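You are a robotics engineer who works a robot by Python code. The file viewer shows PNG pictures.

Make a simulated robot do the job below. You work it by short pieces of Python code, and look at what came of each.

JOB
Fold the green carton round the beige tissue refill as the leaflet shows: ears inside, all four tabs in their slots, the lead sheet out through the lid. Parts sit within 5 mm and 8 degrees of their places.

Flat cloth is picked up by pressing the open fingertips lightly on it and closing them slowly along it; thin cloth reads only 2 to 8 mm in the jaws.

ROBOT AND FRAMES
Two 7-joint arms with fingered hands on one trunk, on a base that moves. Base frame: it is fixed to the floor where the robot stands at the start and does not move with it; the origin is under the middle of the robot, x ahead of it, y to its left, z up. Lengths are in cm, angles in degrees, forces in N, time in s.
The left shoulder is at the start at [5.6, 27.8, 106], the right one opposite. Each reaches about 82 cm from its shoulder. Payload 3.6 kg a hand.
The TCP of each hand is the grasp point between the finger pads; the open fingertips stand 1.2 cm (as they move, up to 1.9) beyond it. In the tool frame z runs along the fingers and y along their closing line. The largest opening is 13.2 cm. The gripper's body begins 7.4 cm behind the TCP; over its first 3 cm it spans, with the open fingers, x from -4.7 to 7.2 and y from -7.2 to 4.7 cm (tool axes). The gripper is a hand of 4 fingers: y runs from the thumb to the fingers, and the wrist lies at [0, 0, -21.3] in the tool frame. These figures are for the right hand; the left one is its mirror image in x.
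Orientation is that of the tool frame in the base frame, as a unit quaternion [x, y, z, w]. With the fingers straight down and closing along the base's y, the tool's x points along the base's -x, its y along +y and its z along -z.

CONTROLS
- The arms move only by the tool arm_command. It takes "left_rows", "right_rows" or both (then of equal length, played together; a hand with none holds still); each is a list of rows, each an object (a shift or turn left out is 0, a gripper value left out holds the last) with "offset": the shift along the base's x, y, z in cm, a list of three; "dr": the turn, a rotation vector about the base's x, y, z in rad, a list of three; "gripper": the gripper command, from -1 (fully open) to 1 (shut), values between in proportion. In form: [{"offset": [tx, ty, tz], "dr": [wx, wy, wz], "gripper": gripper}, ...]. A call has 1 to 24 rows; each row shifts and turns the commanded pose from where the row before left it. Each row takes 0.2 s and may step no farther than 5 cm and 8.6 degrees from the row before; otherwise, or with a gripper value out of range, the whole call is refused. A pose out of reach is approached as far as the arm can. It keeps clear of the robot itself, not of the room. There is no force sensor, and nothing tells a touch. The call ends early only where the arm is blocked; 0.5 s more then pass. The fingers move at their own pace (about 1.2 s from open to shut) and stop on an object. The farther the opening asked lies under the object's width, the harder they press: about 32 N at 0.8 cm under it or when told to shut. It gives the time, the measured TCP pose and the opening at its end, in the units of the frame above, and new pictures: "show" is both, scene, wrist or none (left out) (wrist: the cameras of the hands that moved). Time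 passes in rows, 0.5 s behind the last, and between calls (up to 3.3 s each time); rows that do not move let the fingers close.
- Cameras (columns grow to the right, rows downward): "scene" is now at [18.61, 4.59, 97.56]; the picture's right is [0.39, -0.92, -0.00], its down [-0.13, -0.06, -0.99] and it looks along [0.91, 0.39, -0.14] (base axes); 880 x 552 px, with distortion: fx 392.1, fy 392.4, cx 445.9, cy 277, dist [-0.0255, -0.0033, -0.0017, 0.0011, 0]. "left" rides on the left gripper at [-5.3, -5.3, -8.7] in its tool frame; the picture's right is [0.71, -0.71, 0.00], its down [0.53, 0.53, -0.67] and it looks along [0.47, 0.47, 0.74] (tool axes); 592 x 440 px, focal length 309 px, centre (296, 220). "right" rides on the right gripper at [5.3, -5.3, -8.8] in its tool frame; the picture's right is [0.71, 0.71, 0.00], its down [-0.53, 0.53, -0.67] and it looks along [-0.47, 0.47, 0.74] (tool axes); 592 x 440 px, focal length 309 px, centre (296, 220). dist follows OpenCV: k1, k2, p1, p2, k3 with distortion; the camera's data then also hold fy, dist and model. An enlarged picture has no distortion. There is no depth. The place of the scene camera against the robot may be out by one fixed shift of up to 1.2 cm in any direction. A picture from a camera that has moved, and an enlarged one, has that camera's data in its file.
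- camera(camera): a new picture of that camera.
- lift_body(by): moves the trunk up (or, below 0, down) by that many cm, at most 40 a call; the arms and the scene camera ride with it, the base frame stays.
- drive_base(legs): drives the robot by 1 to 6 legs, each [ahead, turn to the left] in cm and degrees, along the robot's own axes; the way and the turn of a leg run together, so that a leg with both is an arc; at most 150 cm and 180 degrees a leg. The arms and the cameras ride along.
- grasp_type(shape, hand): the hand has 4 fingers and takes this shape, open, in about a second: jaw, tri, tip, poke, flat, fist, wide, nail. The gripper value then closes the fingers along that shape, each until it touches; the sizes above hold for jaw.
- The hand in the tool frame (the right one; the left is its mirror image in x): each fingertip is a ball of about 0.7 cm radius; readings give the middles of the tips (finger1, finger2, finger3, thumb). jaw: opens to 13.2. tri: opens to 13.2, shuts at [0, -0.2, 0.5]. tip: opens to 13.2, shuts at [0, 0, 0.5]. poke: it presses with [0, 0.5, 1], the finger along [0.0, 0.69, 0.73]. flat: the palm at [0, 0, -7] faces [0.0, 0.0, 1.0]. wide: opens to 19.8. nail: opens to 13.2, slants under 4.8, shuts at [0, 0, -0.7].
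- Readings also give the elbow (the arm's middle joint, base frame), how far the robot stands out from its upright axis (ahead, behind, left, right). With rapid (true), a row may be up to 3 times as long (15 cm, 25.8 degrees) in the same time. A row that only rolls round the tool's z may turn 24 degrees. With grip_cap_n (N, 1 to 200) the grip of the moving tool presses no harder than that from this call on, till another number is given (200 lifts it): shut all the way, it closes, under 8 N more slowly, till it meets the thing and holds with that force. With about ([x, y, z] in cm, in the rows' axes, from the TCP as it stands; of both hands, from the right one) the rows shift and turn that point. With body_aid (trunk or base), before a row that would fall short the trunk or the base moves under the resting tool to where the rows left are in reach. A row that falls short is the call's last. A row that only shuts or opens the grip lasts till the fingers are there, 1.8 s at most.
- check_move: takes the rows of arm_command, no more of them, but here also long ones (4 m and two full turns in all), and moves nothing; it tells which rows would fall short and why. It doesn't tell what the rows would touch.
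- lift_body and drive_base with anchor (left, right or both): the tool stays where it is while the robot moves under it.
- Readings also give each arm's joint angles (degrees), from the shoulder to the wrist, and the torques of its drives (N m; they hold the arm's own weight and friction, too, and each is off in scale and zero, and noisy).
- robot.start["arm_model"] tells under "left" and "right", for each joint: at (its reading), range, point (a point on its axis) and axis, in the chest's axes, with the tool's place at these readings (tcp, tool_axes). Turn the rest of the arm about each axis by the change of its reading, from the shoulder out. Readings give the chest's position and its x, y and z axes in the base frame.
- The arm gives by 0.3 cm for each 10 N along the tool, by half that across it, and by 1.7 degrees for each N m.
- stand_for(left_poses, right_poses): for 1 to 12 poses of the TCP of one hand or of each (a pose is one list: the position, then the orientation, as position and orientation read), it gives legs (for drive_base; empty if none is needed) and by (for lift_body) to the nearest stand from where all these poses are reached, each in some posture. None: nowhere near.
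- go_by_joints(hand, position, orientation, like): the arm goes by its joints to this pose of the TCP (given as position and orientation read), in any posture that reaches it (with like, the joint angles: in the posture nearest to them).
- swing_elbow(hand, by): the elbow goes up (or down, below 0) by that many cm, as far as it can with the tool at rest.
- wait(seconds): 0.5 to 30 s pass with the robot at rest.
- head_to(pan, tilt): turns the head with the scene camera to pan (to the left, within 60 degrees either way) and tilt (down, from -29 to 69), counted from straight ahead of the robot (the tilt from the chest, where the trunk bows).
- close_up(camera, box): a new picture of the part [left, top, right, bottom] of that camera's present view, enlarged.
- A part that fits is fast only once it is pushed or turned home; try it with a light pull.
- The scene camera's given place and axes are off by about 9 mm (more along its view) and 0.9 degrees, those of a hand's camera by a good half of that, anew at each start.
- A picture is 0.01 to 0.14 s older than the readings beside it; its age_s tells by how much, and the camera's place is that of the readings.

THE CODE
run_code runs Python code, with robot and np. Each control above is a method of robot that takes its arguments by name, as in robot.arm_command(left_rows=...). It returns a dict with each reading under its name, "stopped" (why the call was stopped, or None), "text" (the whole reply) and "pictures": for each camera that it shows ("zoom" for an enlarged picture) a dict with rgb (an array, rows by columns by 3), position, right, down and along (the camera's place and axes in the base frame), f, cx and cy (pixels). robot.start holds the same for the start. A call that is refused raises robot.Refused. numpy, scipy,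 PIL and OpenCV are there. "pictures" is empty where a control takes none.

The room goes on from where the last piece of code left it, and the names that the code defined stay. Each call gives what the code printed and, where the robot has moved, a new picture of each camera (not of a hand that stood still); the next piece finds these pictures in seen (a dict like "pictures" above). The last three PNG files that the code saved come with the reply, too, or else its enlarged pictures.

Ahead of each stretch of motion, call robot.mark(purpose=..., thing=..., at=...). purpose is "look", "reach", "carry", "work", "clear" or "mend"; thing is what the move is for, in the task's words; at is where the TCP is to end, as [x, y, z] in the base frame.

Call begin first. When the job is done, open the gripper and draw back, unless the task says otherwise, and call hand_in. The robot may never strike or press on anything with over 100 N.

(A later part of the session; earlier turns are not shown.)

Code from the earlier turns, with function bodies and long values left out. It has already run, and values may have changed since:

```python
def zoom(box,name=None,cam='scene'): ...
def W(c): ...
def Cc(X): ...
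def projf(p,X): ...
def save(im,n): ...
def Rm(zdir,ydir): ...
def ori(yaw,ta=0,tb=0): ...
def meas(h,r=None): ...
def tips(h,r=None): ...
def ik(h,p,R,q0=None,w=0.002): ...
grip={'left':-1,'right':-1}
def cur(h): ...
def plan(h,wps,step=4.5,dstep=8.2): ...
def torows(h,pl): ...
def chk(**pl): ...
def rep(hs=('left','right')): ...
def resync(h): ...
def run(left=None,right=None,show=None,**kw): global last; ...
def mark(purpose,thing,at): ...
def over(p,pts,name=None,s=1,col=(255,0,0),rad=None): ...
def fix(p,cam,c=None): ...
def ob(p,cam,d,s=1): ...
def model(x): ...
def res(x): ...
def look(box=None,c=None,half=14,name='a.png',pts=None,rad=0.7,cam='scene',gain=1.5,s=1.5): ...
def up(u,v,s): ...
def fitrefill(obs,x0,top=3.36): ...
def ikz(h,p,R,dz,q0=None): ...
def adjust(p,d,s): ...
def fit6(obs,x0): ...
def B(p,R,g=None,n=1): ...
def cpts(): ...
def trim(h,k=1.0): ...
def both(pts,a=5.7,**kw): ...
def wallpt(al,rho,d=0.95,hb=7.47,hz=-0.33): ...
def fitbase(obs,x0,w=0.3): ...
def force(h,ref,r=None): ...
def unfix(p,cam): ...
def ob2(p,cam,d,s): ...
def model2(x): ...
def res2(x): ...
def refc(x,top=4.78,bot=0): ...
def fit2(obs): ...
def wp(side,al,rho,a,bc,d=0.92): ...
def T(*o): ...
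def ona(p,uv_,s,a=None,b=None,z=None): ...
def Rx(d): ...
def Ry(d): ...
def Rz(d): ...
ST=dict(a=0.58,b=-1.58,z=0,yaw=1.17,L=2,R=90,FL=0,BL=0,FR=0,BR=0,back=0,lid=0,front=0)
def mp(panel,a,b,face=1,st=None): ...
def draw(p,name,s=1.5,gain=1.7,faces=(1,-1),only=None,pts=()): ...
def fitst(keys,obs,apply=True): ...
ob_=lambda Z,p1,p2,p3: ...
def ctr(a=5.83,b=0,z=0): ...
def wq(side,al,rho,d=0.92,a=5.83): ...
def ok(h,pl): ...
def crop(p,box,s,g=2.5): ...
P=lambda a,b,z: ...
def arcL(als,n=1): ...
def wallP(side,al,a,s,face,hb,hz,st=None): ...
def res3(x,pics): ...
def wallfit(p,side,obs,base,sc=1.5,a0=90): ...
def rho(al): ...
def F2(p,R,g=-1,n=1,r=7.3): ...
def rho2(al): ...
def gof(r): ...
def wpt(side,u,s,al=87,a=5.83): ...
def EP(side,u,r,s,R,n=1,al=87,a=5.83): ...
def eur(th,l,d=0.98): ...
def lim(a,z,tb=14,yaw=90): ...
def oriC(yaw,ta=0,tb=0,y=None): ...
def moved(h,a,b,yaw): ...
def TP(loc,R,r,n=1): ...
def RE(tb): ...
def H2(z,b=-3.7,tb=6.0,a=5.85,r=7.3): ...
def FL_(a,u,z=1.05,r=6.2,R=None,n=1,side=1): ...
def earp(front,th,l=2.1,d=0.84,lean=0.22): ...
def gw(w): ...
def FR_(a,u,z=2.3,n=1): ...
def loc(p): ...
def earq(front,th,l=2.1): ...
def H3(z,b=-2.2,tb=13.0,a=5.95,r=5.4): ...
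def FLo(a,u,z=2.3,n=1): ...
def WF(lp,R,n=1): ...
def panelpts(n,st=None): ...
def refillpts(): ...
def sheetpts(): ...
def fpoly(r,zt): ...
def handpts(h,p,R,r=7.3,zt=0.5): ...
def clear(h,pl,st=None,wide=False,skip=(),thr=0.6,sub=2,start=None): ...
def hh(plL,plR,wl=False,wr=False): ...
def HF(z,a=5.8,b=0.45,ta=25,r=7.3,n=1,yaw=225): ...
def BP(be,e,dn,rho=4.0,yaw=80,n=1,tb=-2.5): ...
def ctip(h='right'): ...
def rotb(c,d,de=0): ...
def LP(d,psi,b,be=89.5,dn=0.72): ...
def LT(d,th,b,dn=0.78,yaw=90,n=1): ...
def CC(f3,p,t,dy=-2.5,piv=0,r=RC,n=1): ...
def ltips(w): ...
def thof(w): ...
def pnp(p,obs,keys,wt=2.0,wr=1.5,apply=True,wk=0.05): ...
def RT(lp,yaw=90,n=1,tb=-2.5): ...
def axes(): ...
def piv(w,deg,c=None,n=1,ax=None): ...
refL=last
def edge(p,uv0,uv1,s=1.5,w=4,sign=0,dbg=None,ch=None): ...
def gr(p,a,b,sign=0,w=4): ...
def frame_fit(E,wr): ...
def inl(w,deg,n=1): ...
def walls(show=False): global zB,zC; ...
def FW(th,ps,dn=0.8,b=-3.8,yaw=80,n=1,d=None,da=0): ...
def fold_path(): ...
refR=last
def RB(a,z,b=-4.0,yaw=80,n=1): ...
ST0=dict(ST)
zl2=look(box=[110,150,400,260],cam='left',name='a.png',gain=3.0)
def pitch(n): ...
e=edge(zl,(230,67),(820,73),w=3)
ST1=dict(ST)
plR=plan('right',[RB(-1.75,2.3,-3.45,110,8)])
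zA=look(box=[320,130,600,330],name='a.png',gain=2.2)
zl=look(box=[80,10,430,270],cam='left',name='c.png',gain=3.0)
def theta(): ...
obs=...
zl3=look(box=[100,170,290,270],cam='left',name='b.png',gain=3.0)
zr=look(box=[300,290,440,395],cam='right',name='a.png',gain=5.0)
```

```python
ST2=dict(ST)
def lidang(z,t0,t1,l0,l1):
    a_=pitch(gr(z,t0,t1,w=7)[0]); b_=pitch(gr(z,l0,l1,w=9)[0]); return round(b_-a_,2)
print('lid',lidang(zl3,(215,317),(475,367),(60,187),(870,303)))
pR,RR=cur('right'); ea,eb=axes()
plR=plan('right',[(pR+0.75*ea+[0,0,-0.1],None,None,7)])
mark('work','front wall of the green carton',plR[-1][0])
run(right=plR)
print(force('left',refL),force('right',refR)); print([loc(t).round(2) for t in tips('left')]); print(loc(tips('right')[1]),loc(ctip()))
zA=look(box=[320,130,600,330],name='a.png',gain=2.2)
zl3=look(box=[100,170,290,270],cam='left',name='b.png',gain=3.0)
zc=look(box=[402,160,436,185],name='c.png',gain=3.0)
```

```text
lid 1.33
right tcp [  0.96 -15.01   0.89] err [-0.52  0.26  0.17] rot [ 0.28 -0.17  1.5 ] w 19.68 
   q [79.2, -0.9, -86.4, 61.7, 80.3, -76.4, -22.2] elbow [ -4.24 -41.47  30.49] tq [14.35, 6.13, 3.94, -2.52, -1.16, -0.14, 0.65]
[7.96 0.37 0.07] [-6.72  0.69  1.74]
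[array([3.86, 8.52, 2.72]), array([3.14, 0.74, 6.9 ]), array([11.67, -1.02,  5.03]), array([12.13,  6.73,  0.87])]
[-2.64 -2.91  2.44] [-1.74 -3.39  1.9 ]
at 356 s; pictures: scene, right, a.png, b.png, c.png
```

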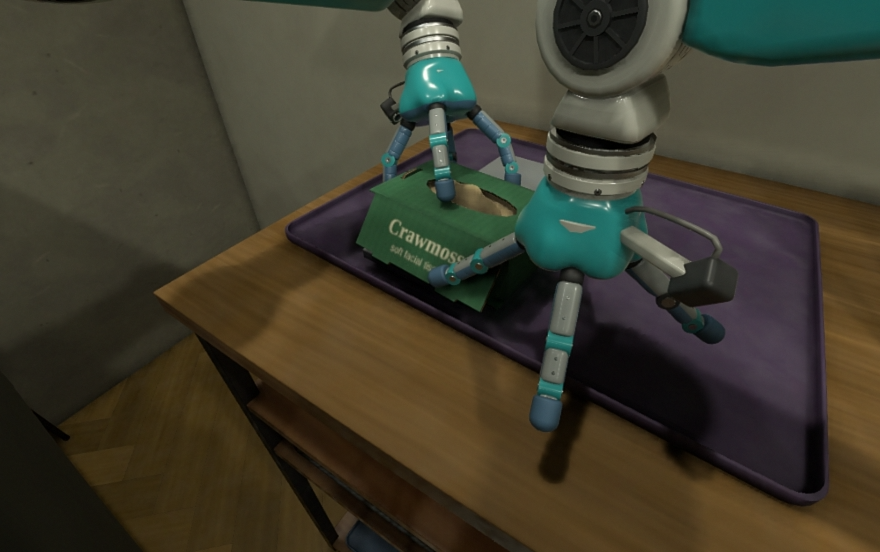

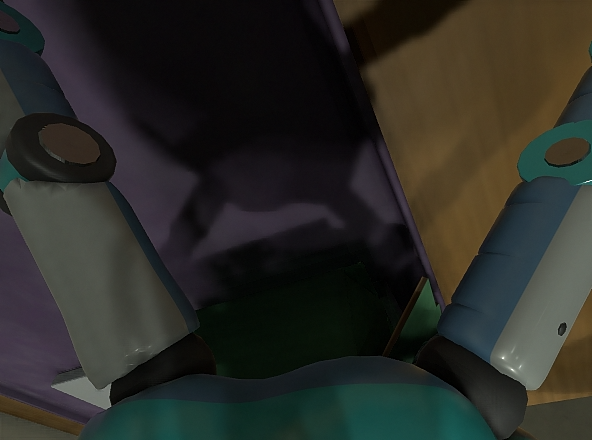

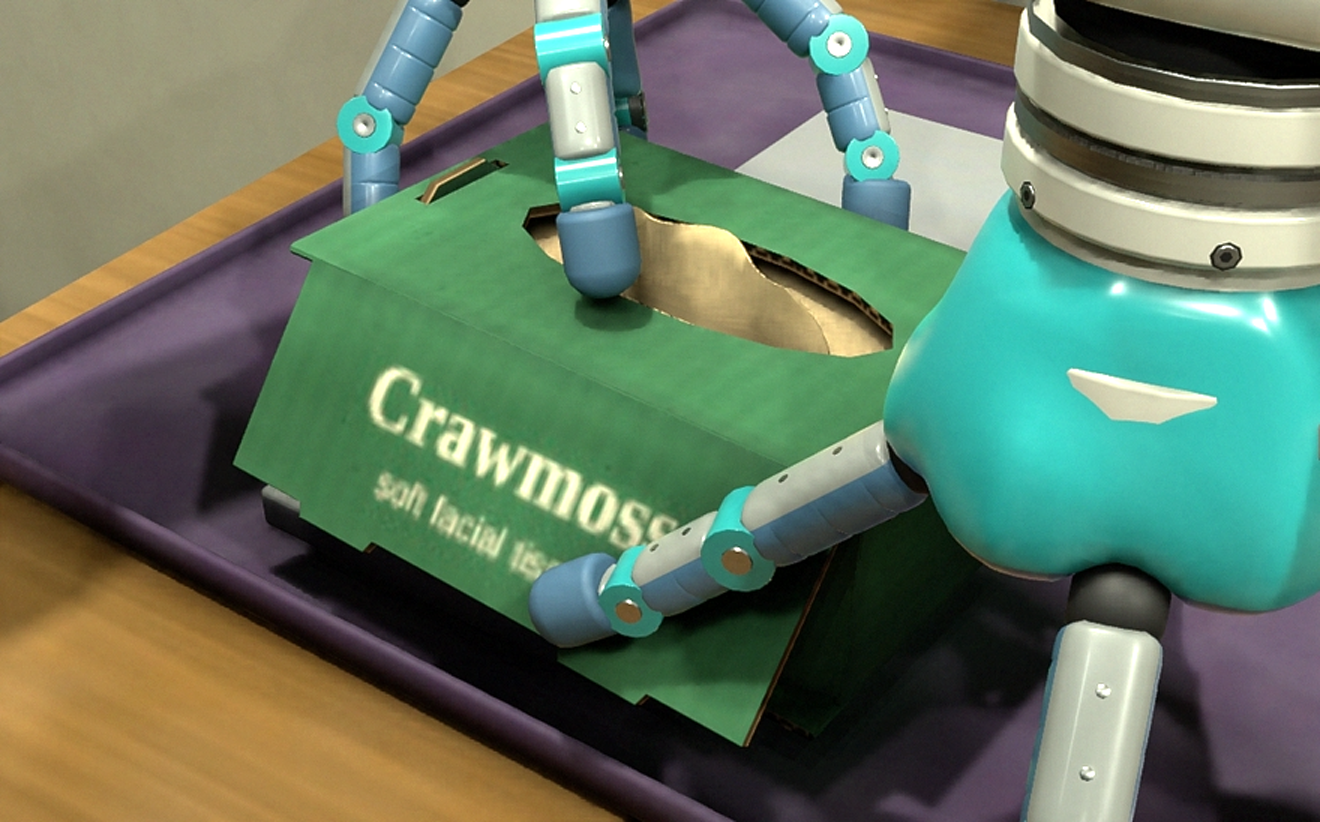

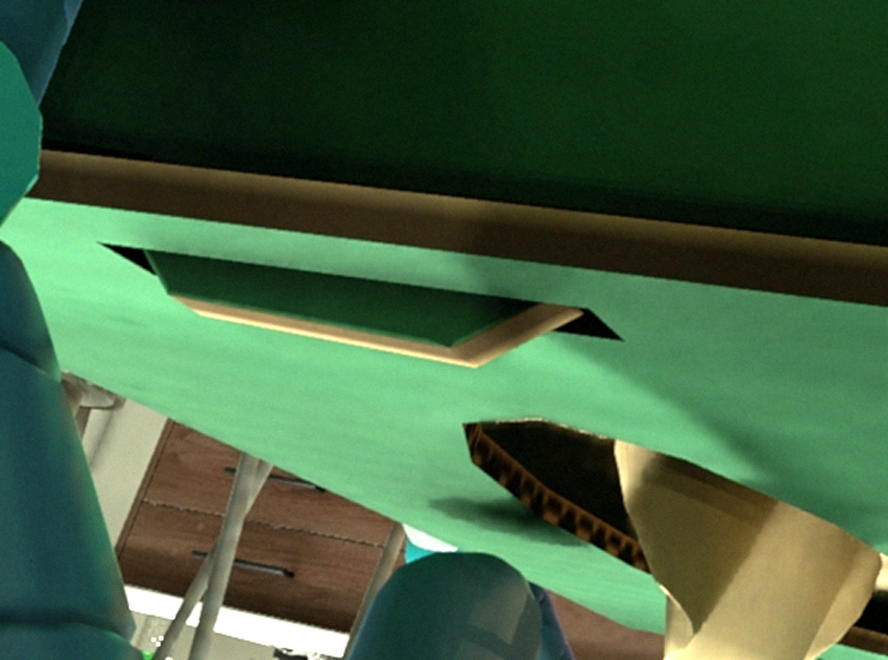

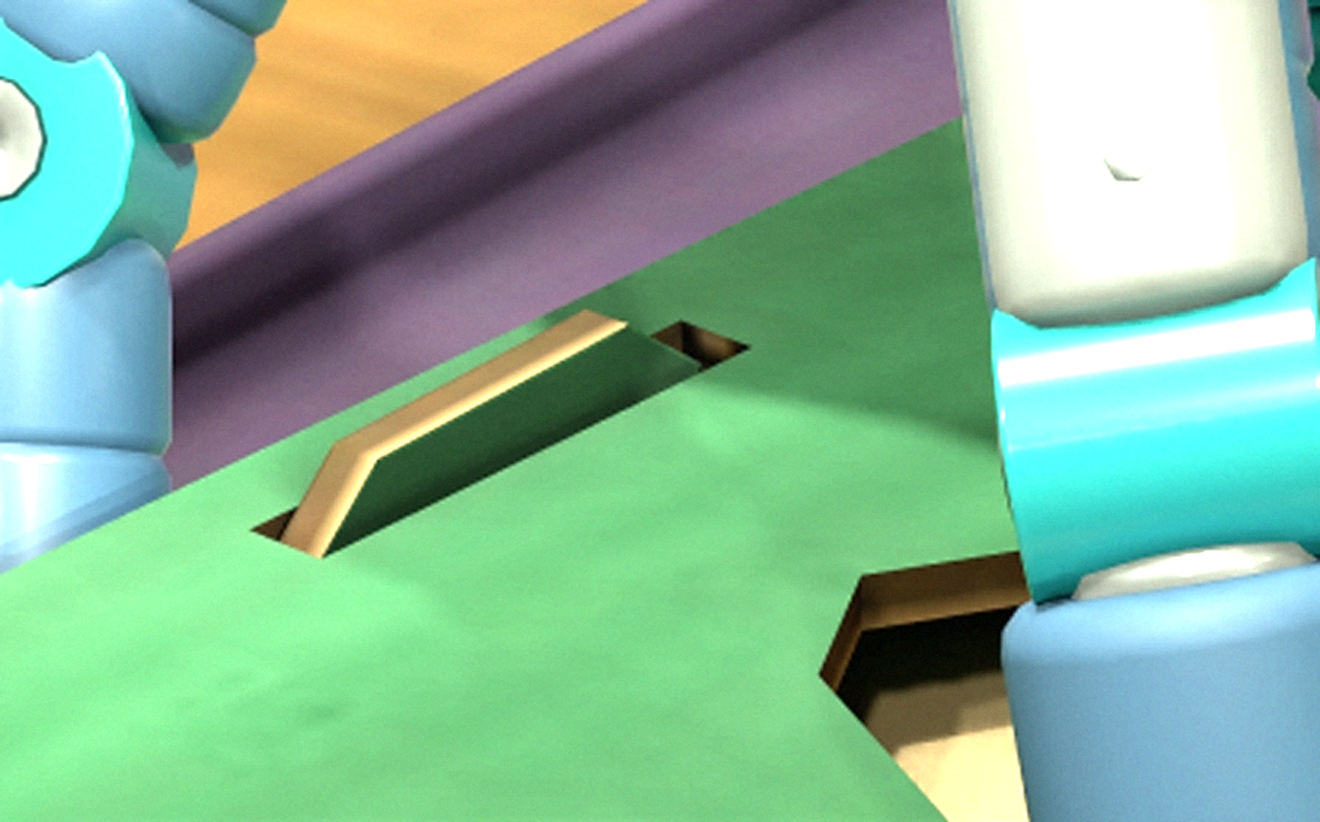

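```python
print('lid',lidang(zl3,(207,317),(465,365),(60,203),(870,305)))
obs=[(zA,('lid',26.96,8.32,-1),(290,244),1.5),(zA,('front',32.35,7.6,-1),(233,463),1.5),(zA,('front',32.65,5.05,-1),(299,515),1.5),(zA,('front',32.65,2.9,-1),(364,553),1.5),(zA,('front',32.35,-7.6,-1),(743,746),1.5),
(zA,('lid',23.35,7.39,-1),(427,204),1.5),(zA,('lid',20.3,7.39,-1),(508,164),1.5),(zA,('L',6.8,13.7,-1),(480,159),1.5),(zA,('base',0,-7.6,1),(812,735),1.5)]
ST.update(front=53,lid=87.5)
fitst(['a','b','yaw','lid','front'],obs,apply=True)
print(loc(tips('right')[1]),loc(ctip()),[loc(t).round(2) for t in tips('left')])
print(loc(mp('front',32.65,-4,1)),loc(mp('front',26.94,0,0)))
```

```text
lid 2.13
res [ 1.9 -1.7 -0.4  0.5  0.6  0.1  0.1 -1.3 -0.2 -0.1 -1.2  1.4 -1.5  4.1
  2.   4.1 -1.1 -2.7]
{'a': 0.74, 'b': -2.15, 'yaw': -3.58, 'lid': 87.38, 'front': 55.66}
[-2.66 -2.85  2.44] [-1.77 -3.34  1.9 ] [array([3.9 , 8.53, 2.72]), array([3.14, 0.76, 6.9 ]), array([11.65, -1.05,  5.03]), array([12.16,  6.7 ,  0.87])]
[-2.67 -4.    1.27] [ 0.65 -0.    5.91]
at 356 s; pictures: none, as the robot has not moved
```

```python
plR=plan('right',[RB(-1.2,2.3,-3.2,103,4),RB(-0.55,2.4,-3.15,92,5)])
print(ok('right',plR))
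mark('work','front wall of the green carton',plR[-1][0])
run(right=plR)
print(force('left',refL),force('right',refR)); print([loc(t).round(2) for t in tips('left')]); print(loc(tips('right')[1]),loc(ctip()))
zA=look(box=[320,130,600,330],name='a.png',gain=2.2)
zl3=look(box=[100,170,290,270],cam='left',name='b.png',gain=3.0)
zc=look(box=[360,225,440,285],name='c.png',gain=3.5)
```

```text
OK
right tcp [ -0.8  -15.56   1.02] err [-0.51  0.08  0.07] rot [-0.2  -0.15  1.54] w 19.68 
   q [79.8, 0.4, -87.2, 67.4, 80.1, -77.2, -0.7] elbow [ -4.04 -41.96  30.83] tq [14.48, 5.89, 5.01, -2.2, -1.02, 0.02, 0.63]
[ 7.54  0.33 -0.43] [-6.11 -0.63  0.16]
[array([3.89, 8.52, 2.75]), array([3.14, 0.75, 6.93]), array([11.51, -1.05,  4.98]), array([12.15,  6.68,  0.9 ])]
[-1.34 -2.86  2.46] [-0.55 -3.27  2.1 ]
at 359 s; pictures: scene, right, a.png, b.png, c.png
```

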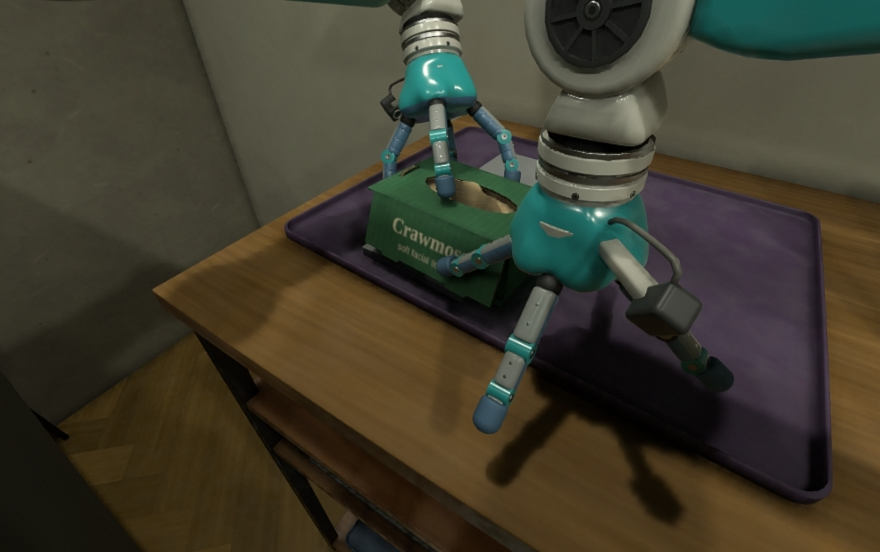

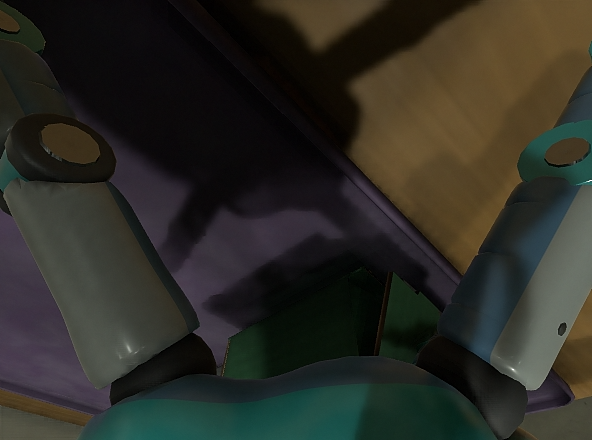

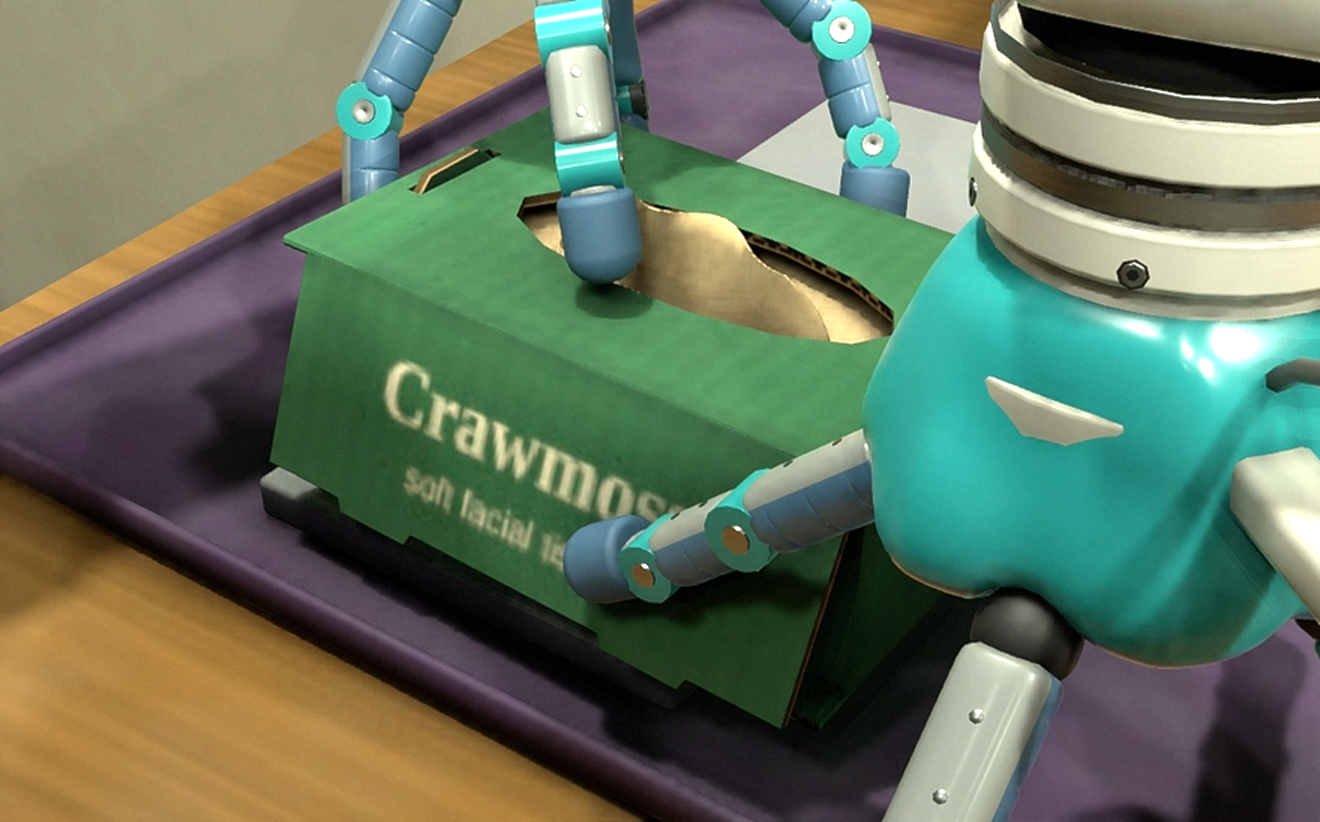

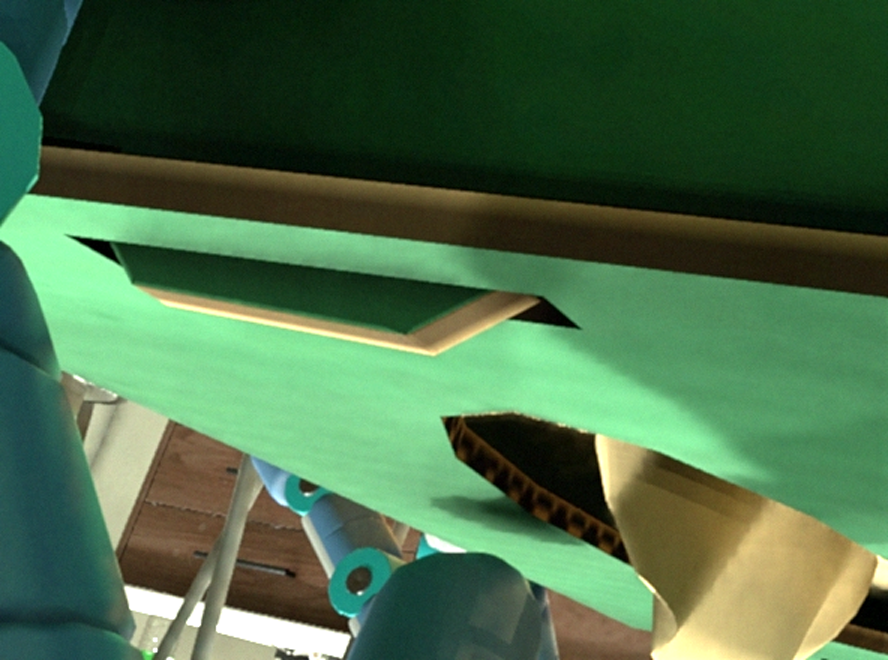

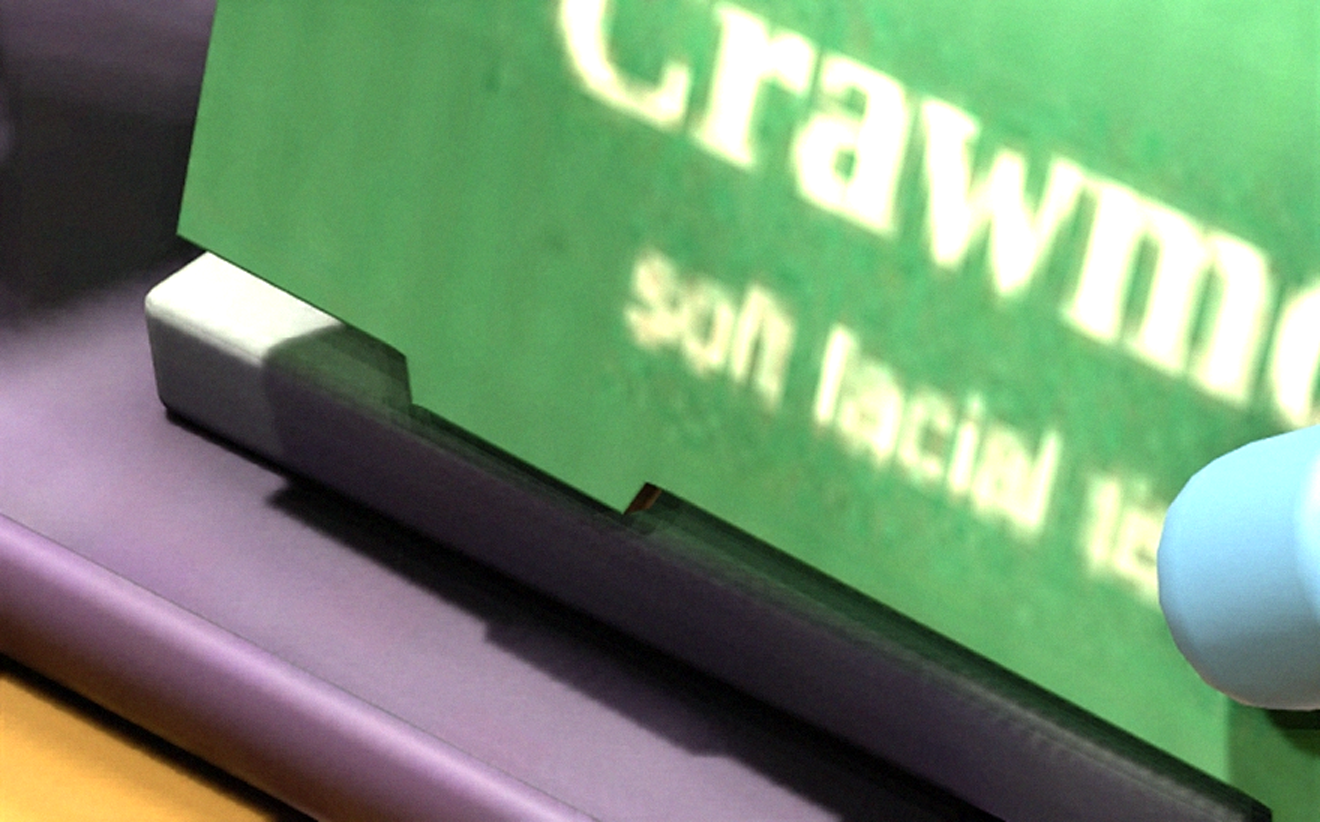

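```python
print('lid',lidang(zl3,(170,306),(428,352),(60,200),(870,294)))
plR=plan('right',[RB(0.0,2.45,-3.1,88,4),RB(0.75,2.5,-3.05,84,5)])
print(ok('right',plR))
mark('work','front wall tabs over their slots',plR[-1][0])
run(right=plR)
print(force('left',refL),force('right',refR)); print([loc(t).round(2) for t in tips('left')]); print(loc(tips('right')[1]),loc(ctip()))
zA=look(box=[320,130,600,330],name='a.png',gain=2.2)
zl3=look(box=[100,170,290,270],cam='left',name='b.png',gain=3.0)
zc=look(box=[360,225,440,285],name='c.png',gain=3.5)
```

```text
lid 2.19
OK
right tcp [ -0.77 -15.44   1.12] err [-0.36  0.04  0.08] rot [-0.52 -0.13  1.41] w 19.61 
   q [79.5, 0.2, -86.6, 67.1, 79.7, -78.0, 7.4] elbow [ -4.27 -41.99  30.57] tq [15.41, 4.87, 5.73, -2.72, -1.07, 0.23, 0.58]
[ 6.9   0.62 -0.96] [-6.54 -1.72 -1.14]
[array([3.87, 8.53, 2.71]), array([3.11, 0.75, 6.89]), array([11.56, -1.08,  5.05]), array([12.13,  6.69,  0.86])]
[ 0.07 -2.8   2.37] [ 0.75 -3.17  2.2 ]
at 361 s; pictures: scene, right, a.png, b.png, c.png
```

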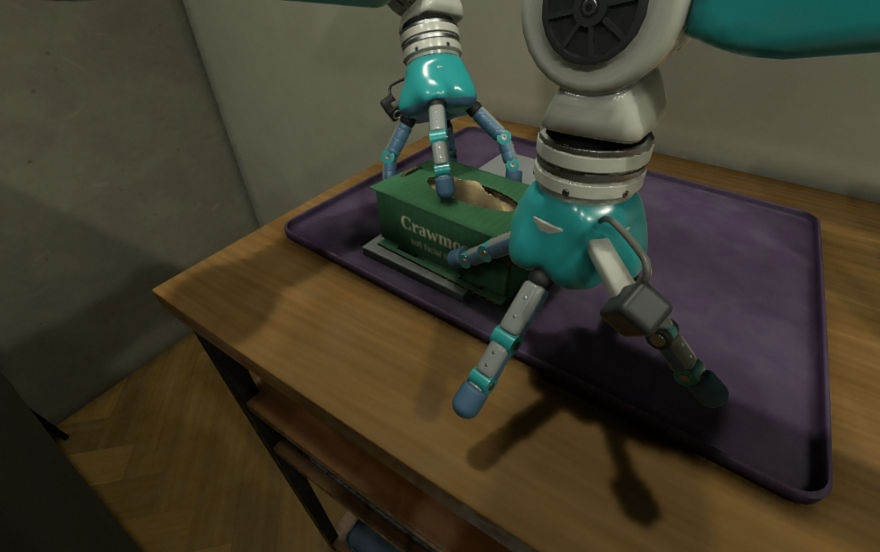

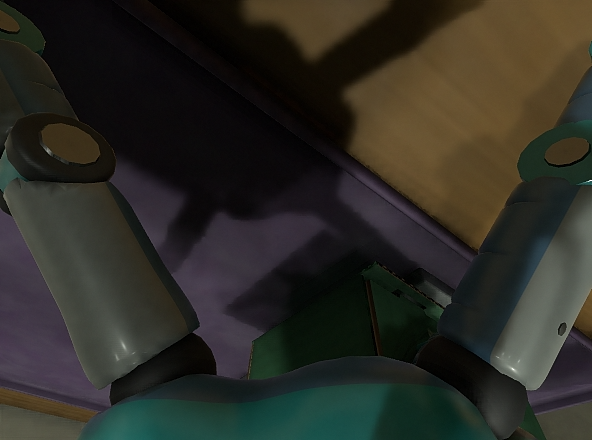

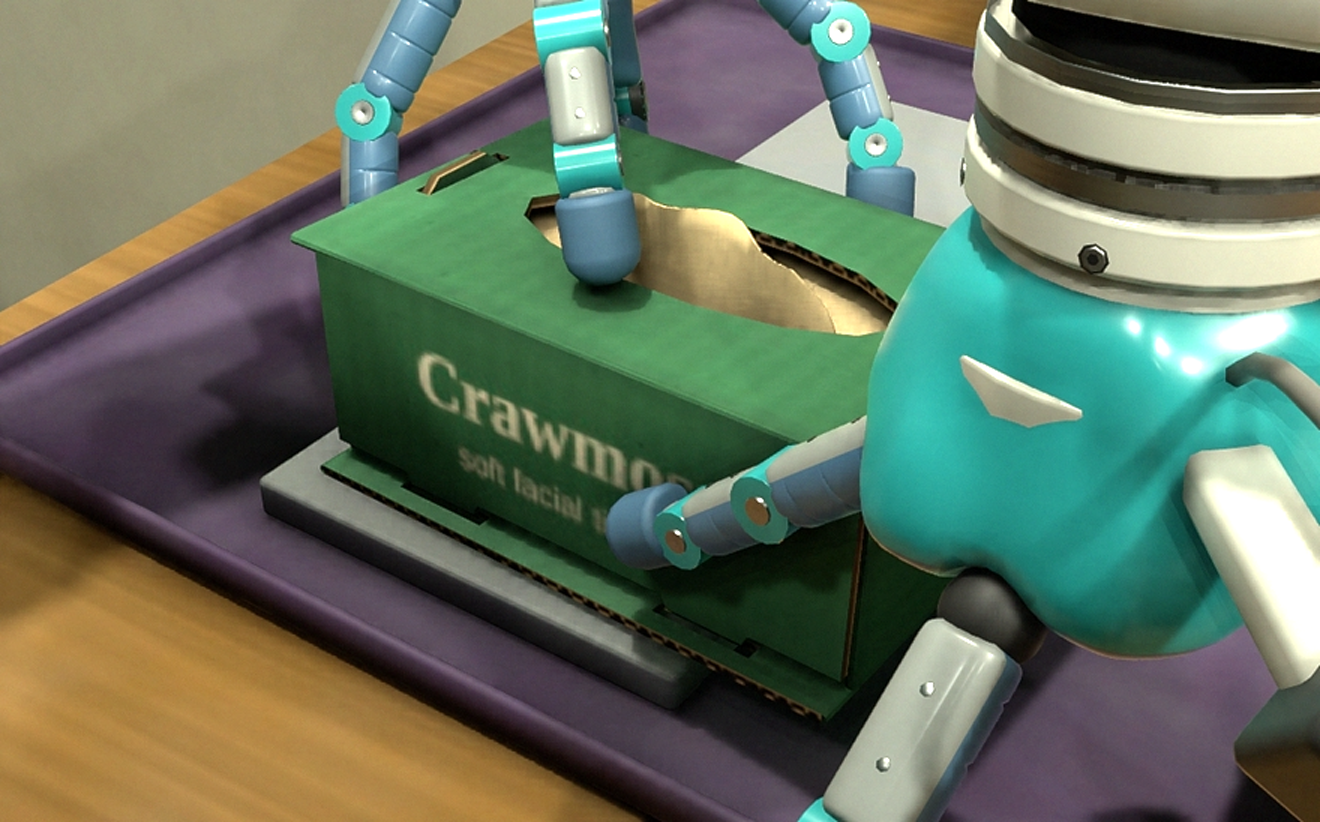

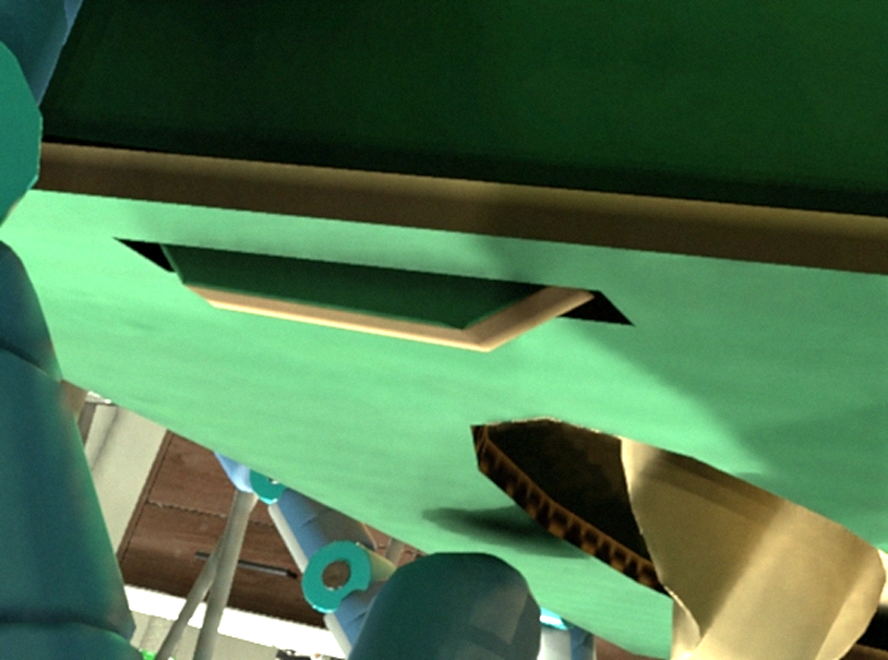

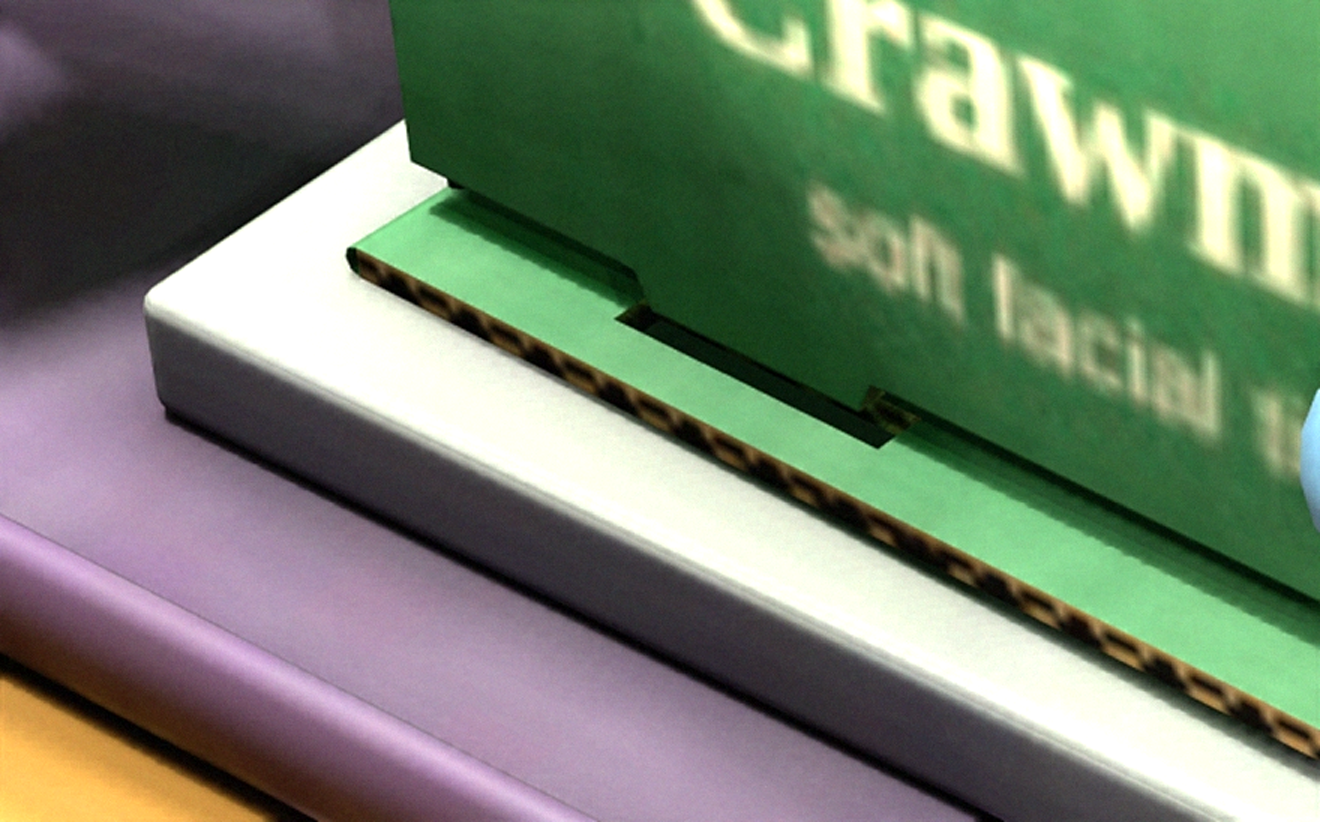

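```python
pR,RR=cur('right')
w1=piv(cur('left'),6.0,n=8); print(ltips((w1[0],w1[1],grip['left'])).tolist())
plL=plan('left',[w1]); plR=plan('right',[(pR+[0,0,-0.15],None,None,3),(pR+[0,0,-0.6],None,None,5)])
print(ok('left',plL))
mark('work','lid pressed home, front tabs into their slots',plL[-1][0])
run(left=plL,right=plR)
print(force('left',refL),force('right',refR)); print([loc(t).round(2) for t in tips('left')]); print(loc(tips('right')[1]),loc(ctip()))
zA=look(box=[320,130,600,330],name='a.png',gain=2.2)
zl3=look(box=[100,170,290,270],cam='left',name='b.png',gain=3.0)
zc=look(box=[360,225,440,285],name='c.png',gain=3.5)
```

```text
[[3.89, 8.62, 2.11], [2.62, 0.78, 6.13], [11.23, -1.2, 5.0], [12.51, 6.65, 0.98]]
OK
left tcp [8.85 1.3  4.01] err [0.21 0.01 0.02] rot [-0.71  0.32  0.96] w 11.24 
   q [55.6, 41.8, -53.4, 63.0, -83.0, 88.3, 50.7] elbow [-13.68  18.36  27.02] tq [10.58, 4.51, 2.58, 2.48, 0.37, 1.59, -0.31]
right tcp [ -0.68 -15.37   0.62] err [-0.27  0.11  0.18] rot [ 0.1  -0.38  1.42] w 19.61 
   q [78.9, 0.1, -86.8, 67.0, 79.0, -77.1, 7.2] elbow [ -4.34 -42.34  30.31] tq [14.3, 5.51, 4.9, -3.03, -1.12, 0.08, 0.63]
[7.39 0.42 2.38] [-6.85 -0.86  1.62]
[array([4.12, 8.51, 2.08]), array([2.82, 0.69, 6.27]), array([11.41, -0.96,  4.9 ]), array([12.52,  6.67,  1.03])]
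[ 0.26 -2.71  2.1 ] [ 0.75 -3.17  1.6 ]
at 363 s; pictures: scene, right, left, a.png, b.png, c.png
```

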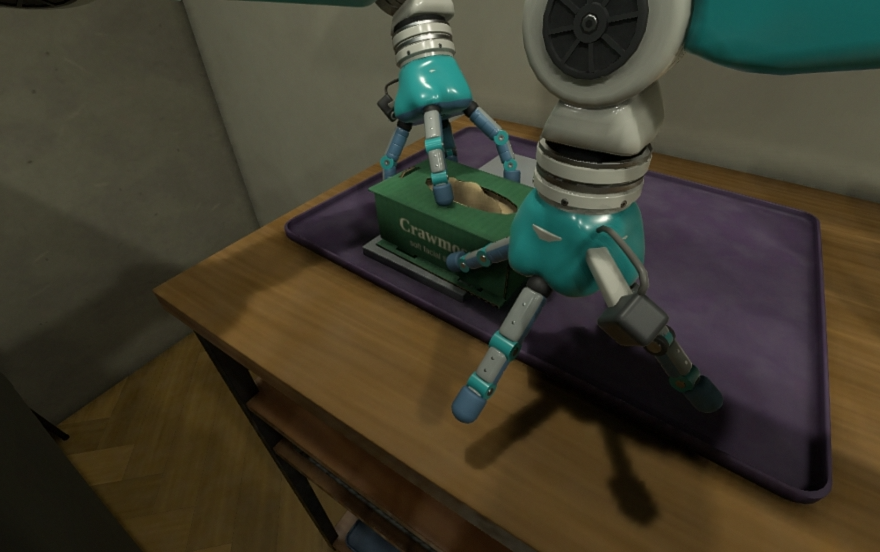

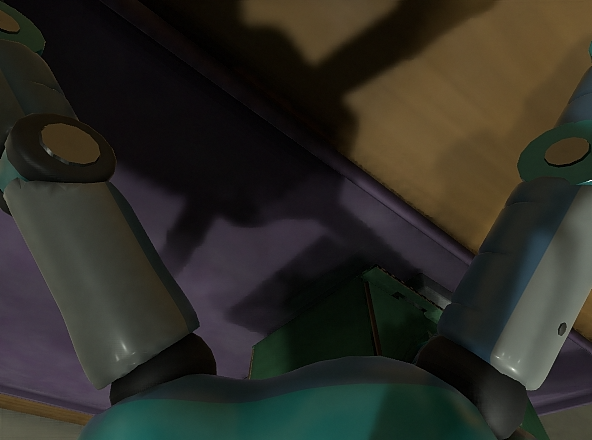

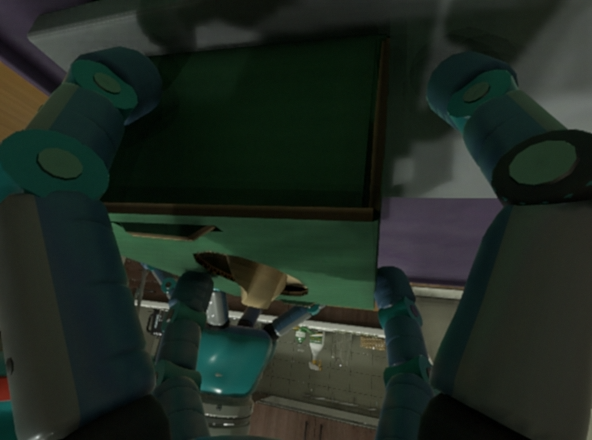

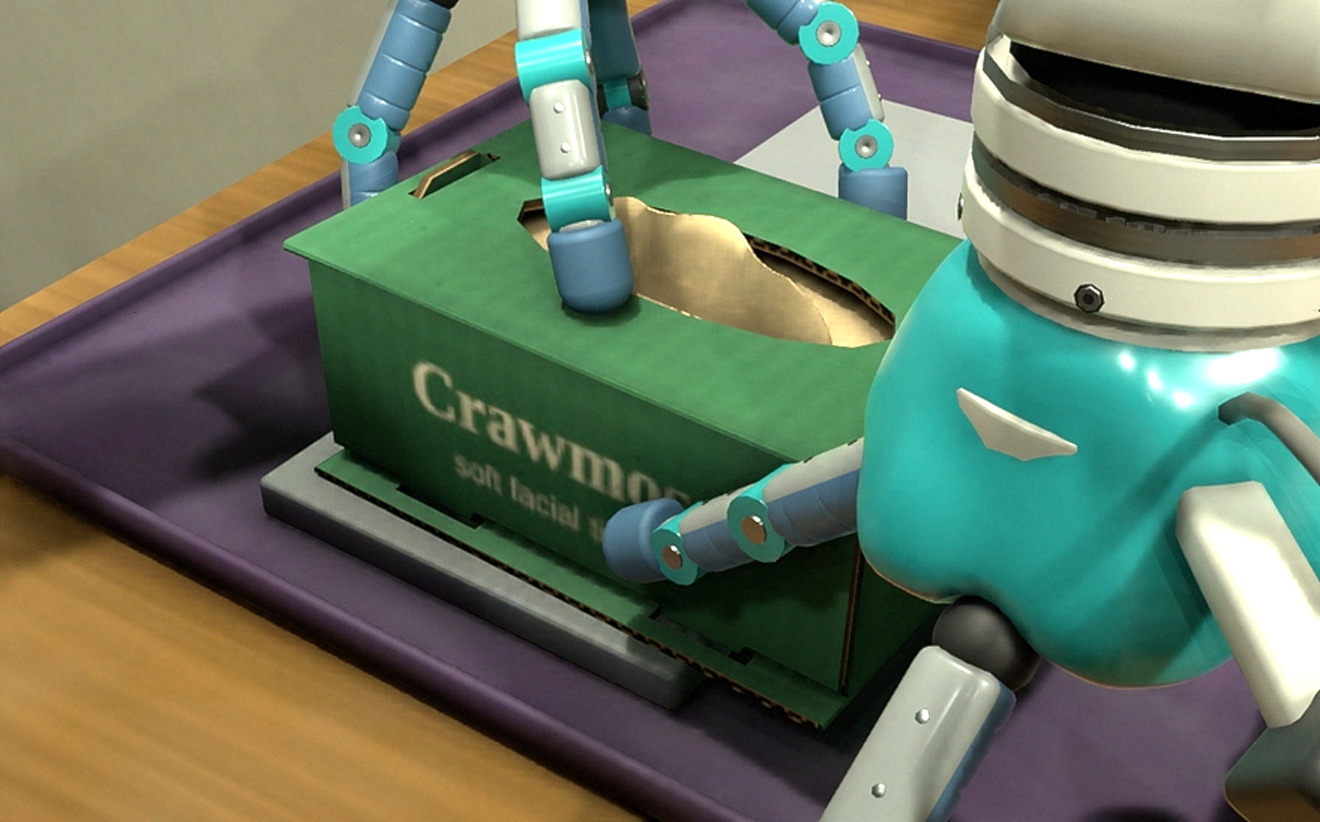

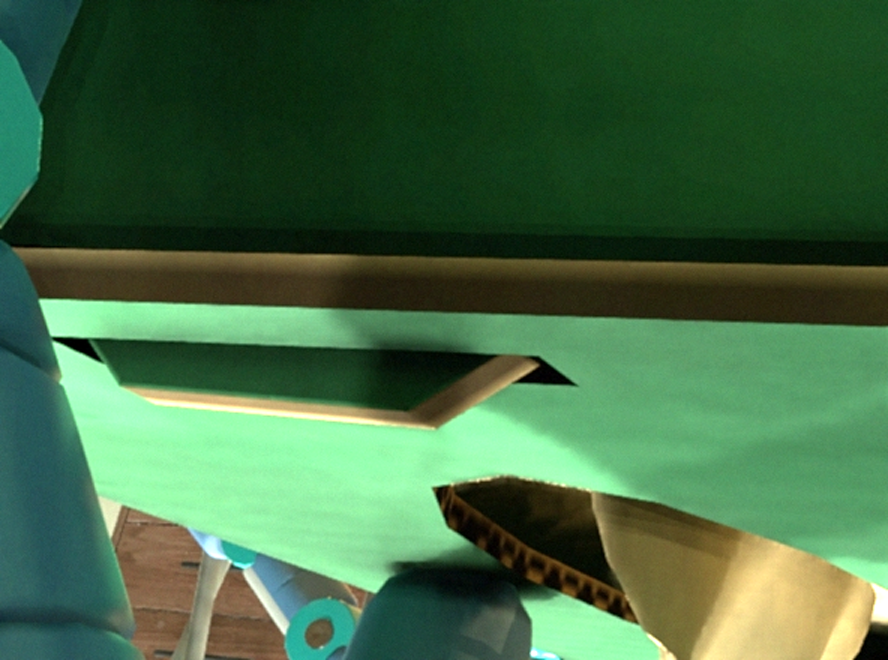

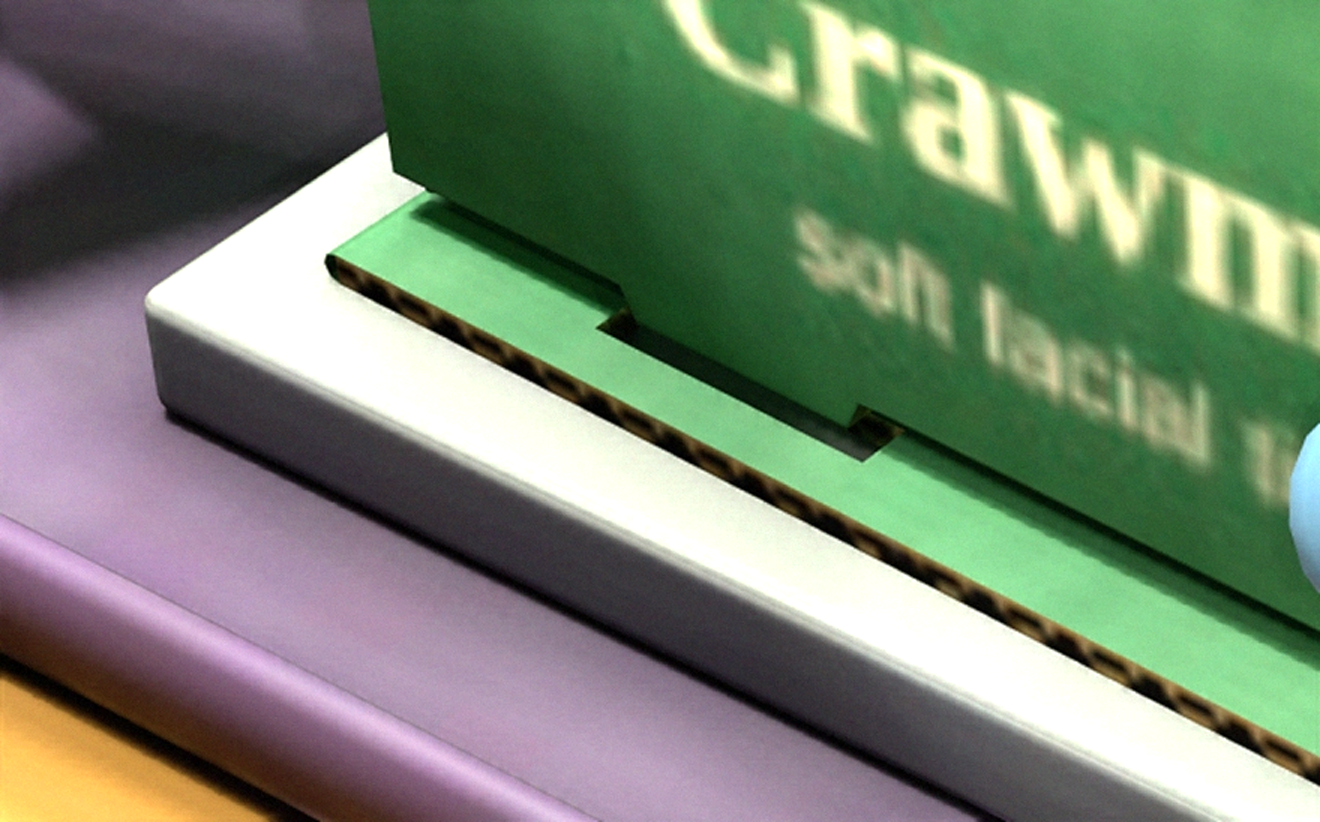

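```python
print('lid',lidang(zl3,(160,405),(428,427),(60,300),(870,325)))
zr=look(box=[355,255,445,325],cam='right',name='a.png',gain=6.0)
zc=look(box=[462,258,510,294],name='b.png',gain=5)
zd=look(box=[392,240,422,262],name='c.png',gain=4)
print(loc(Cc(zr['position'])))
```

```text
lid 1.91
[ -6.66 -18.22  10.23]
at 363 s; pictures: a.png, b.png, c.png
```

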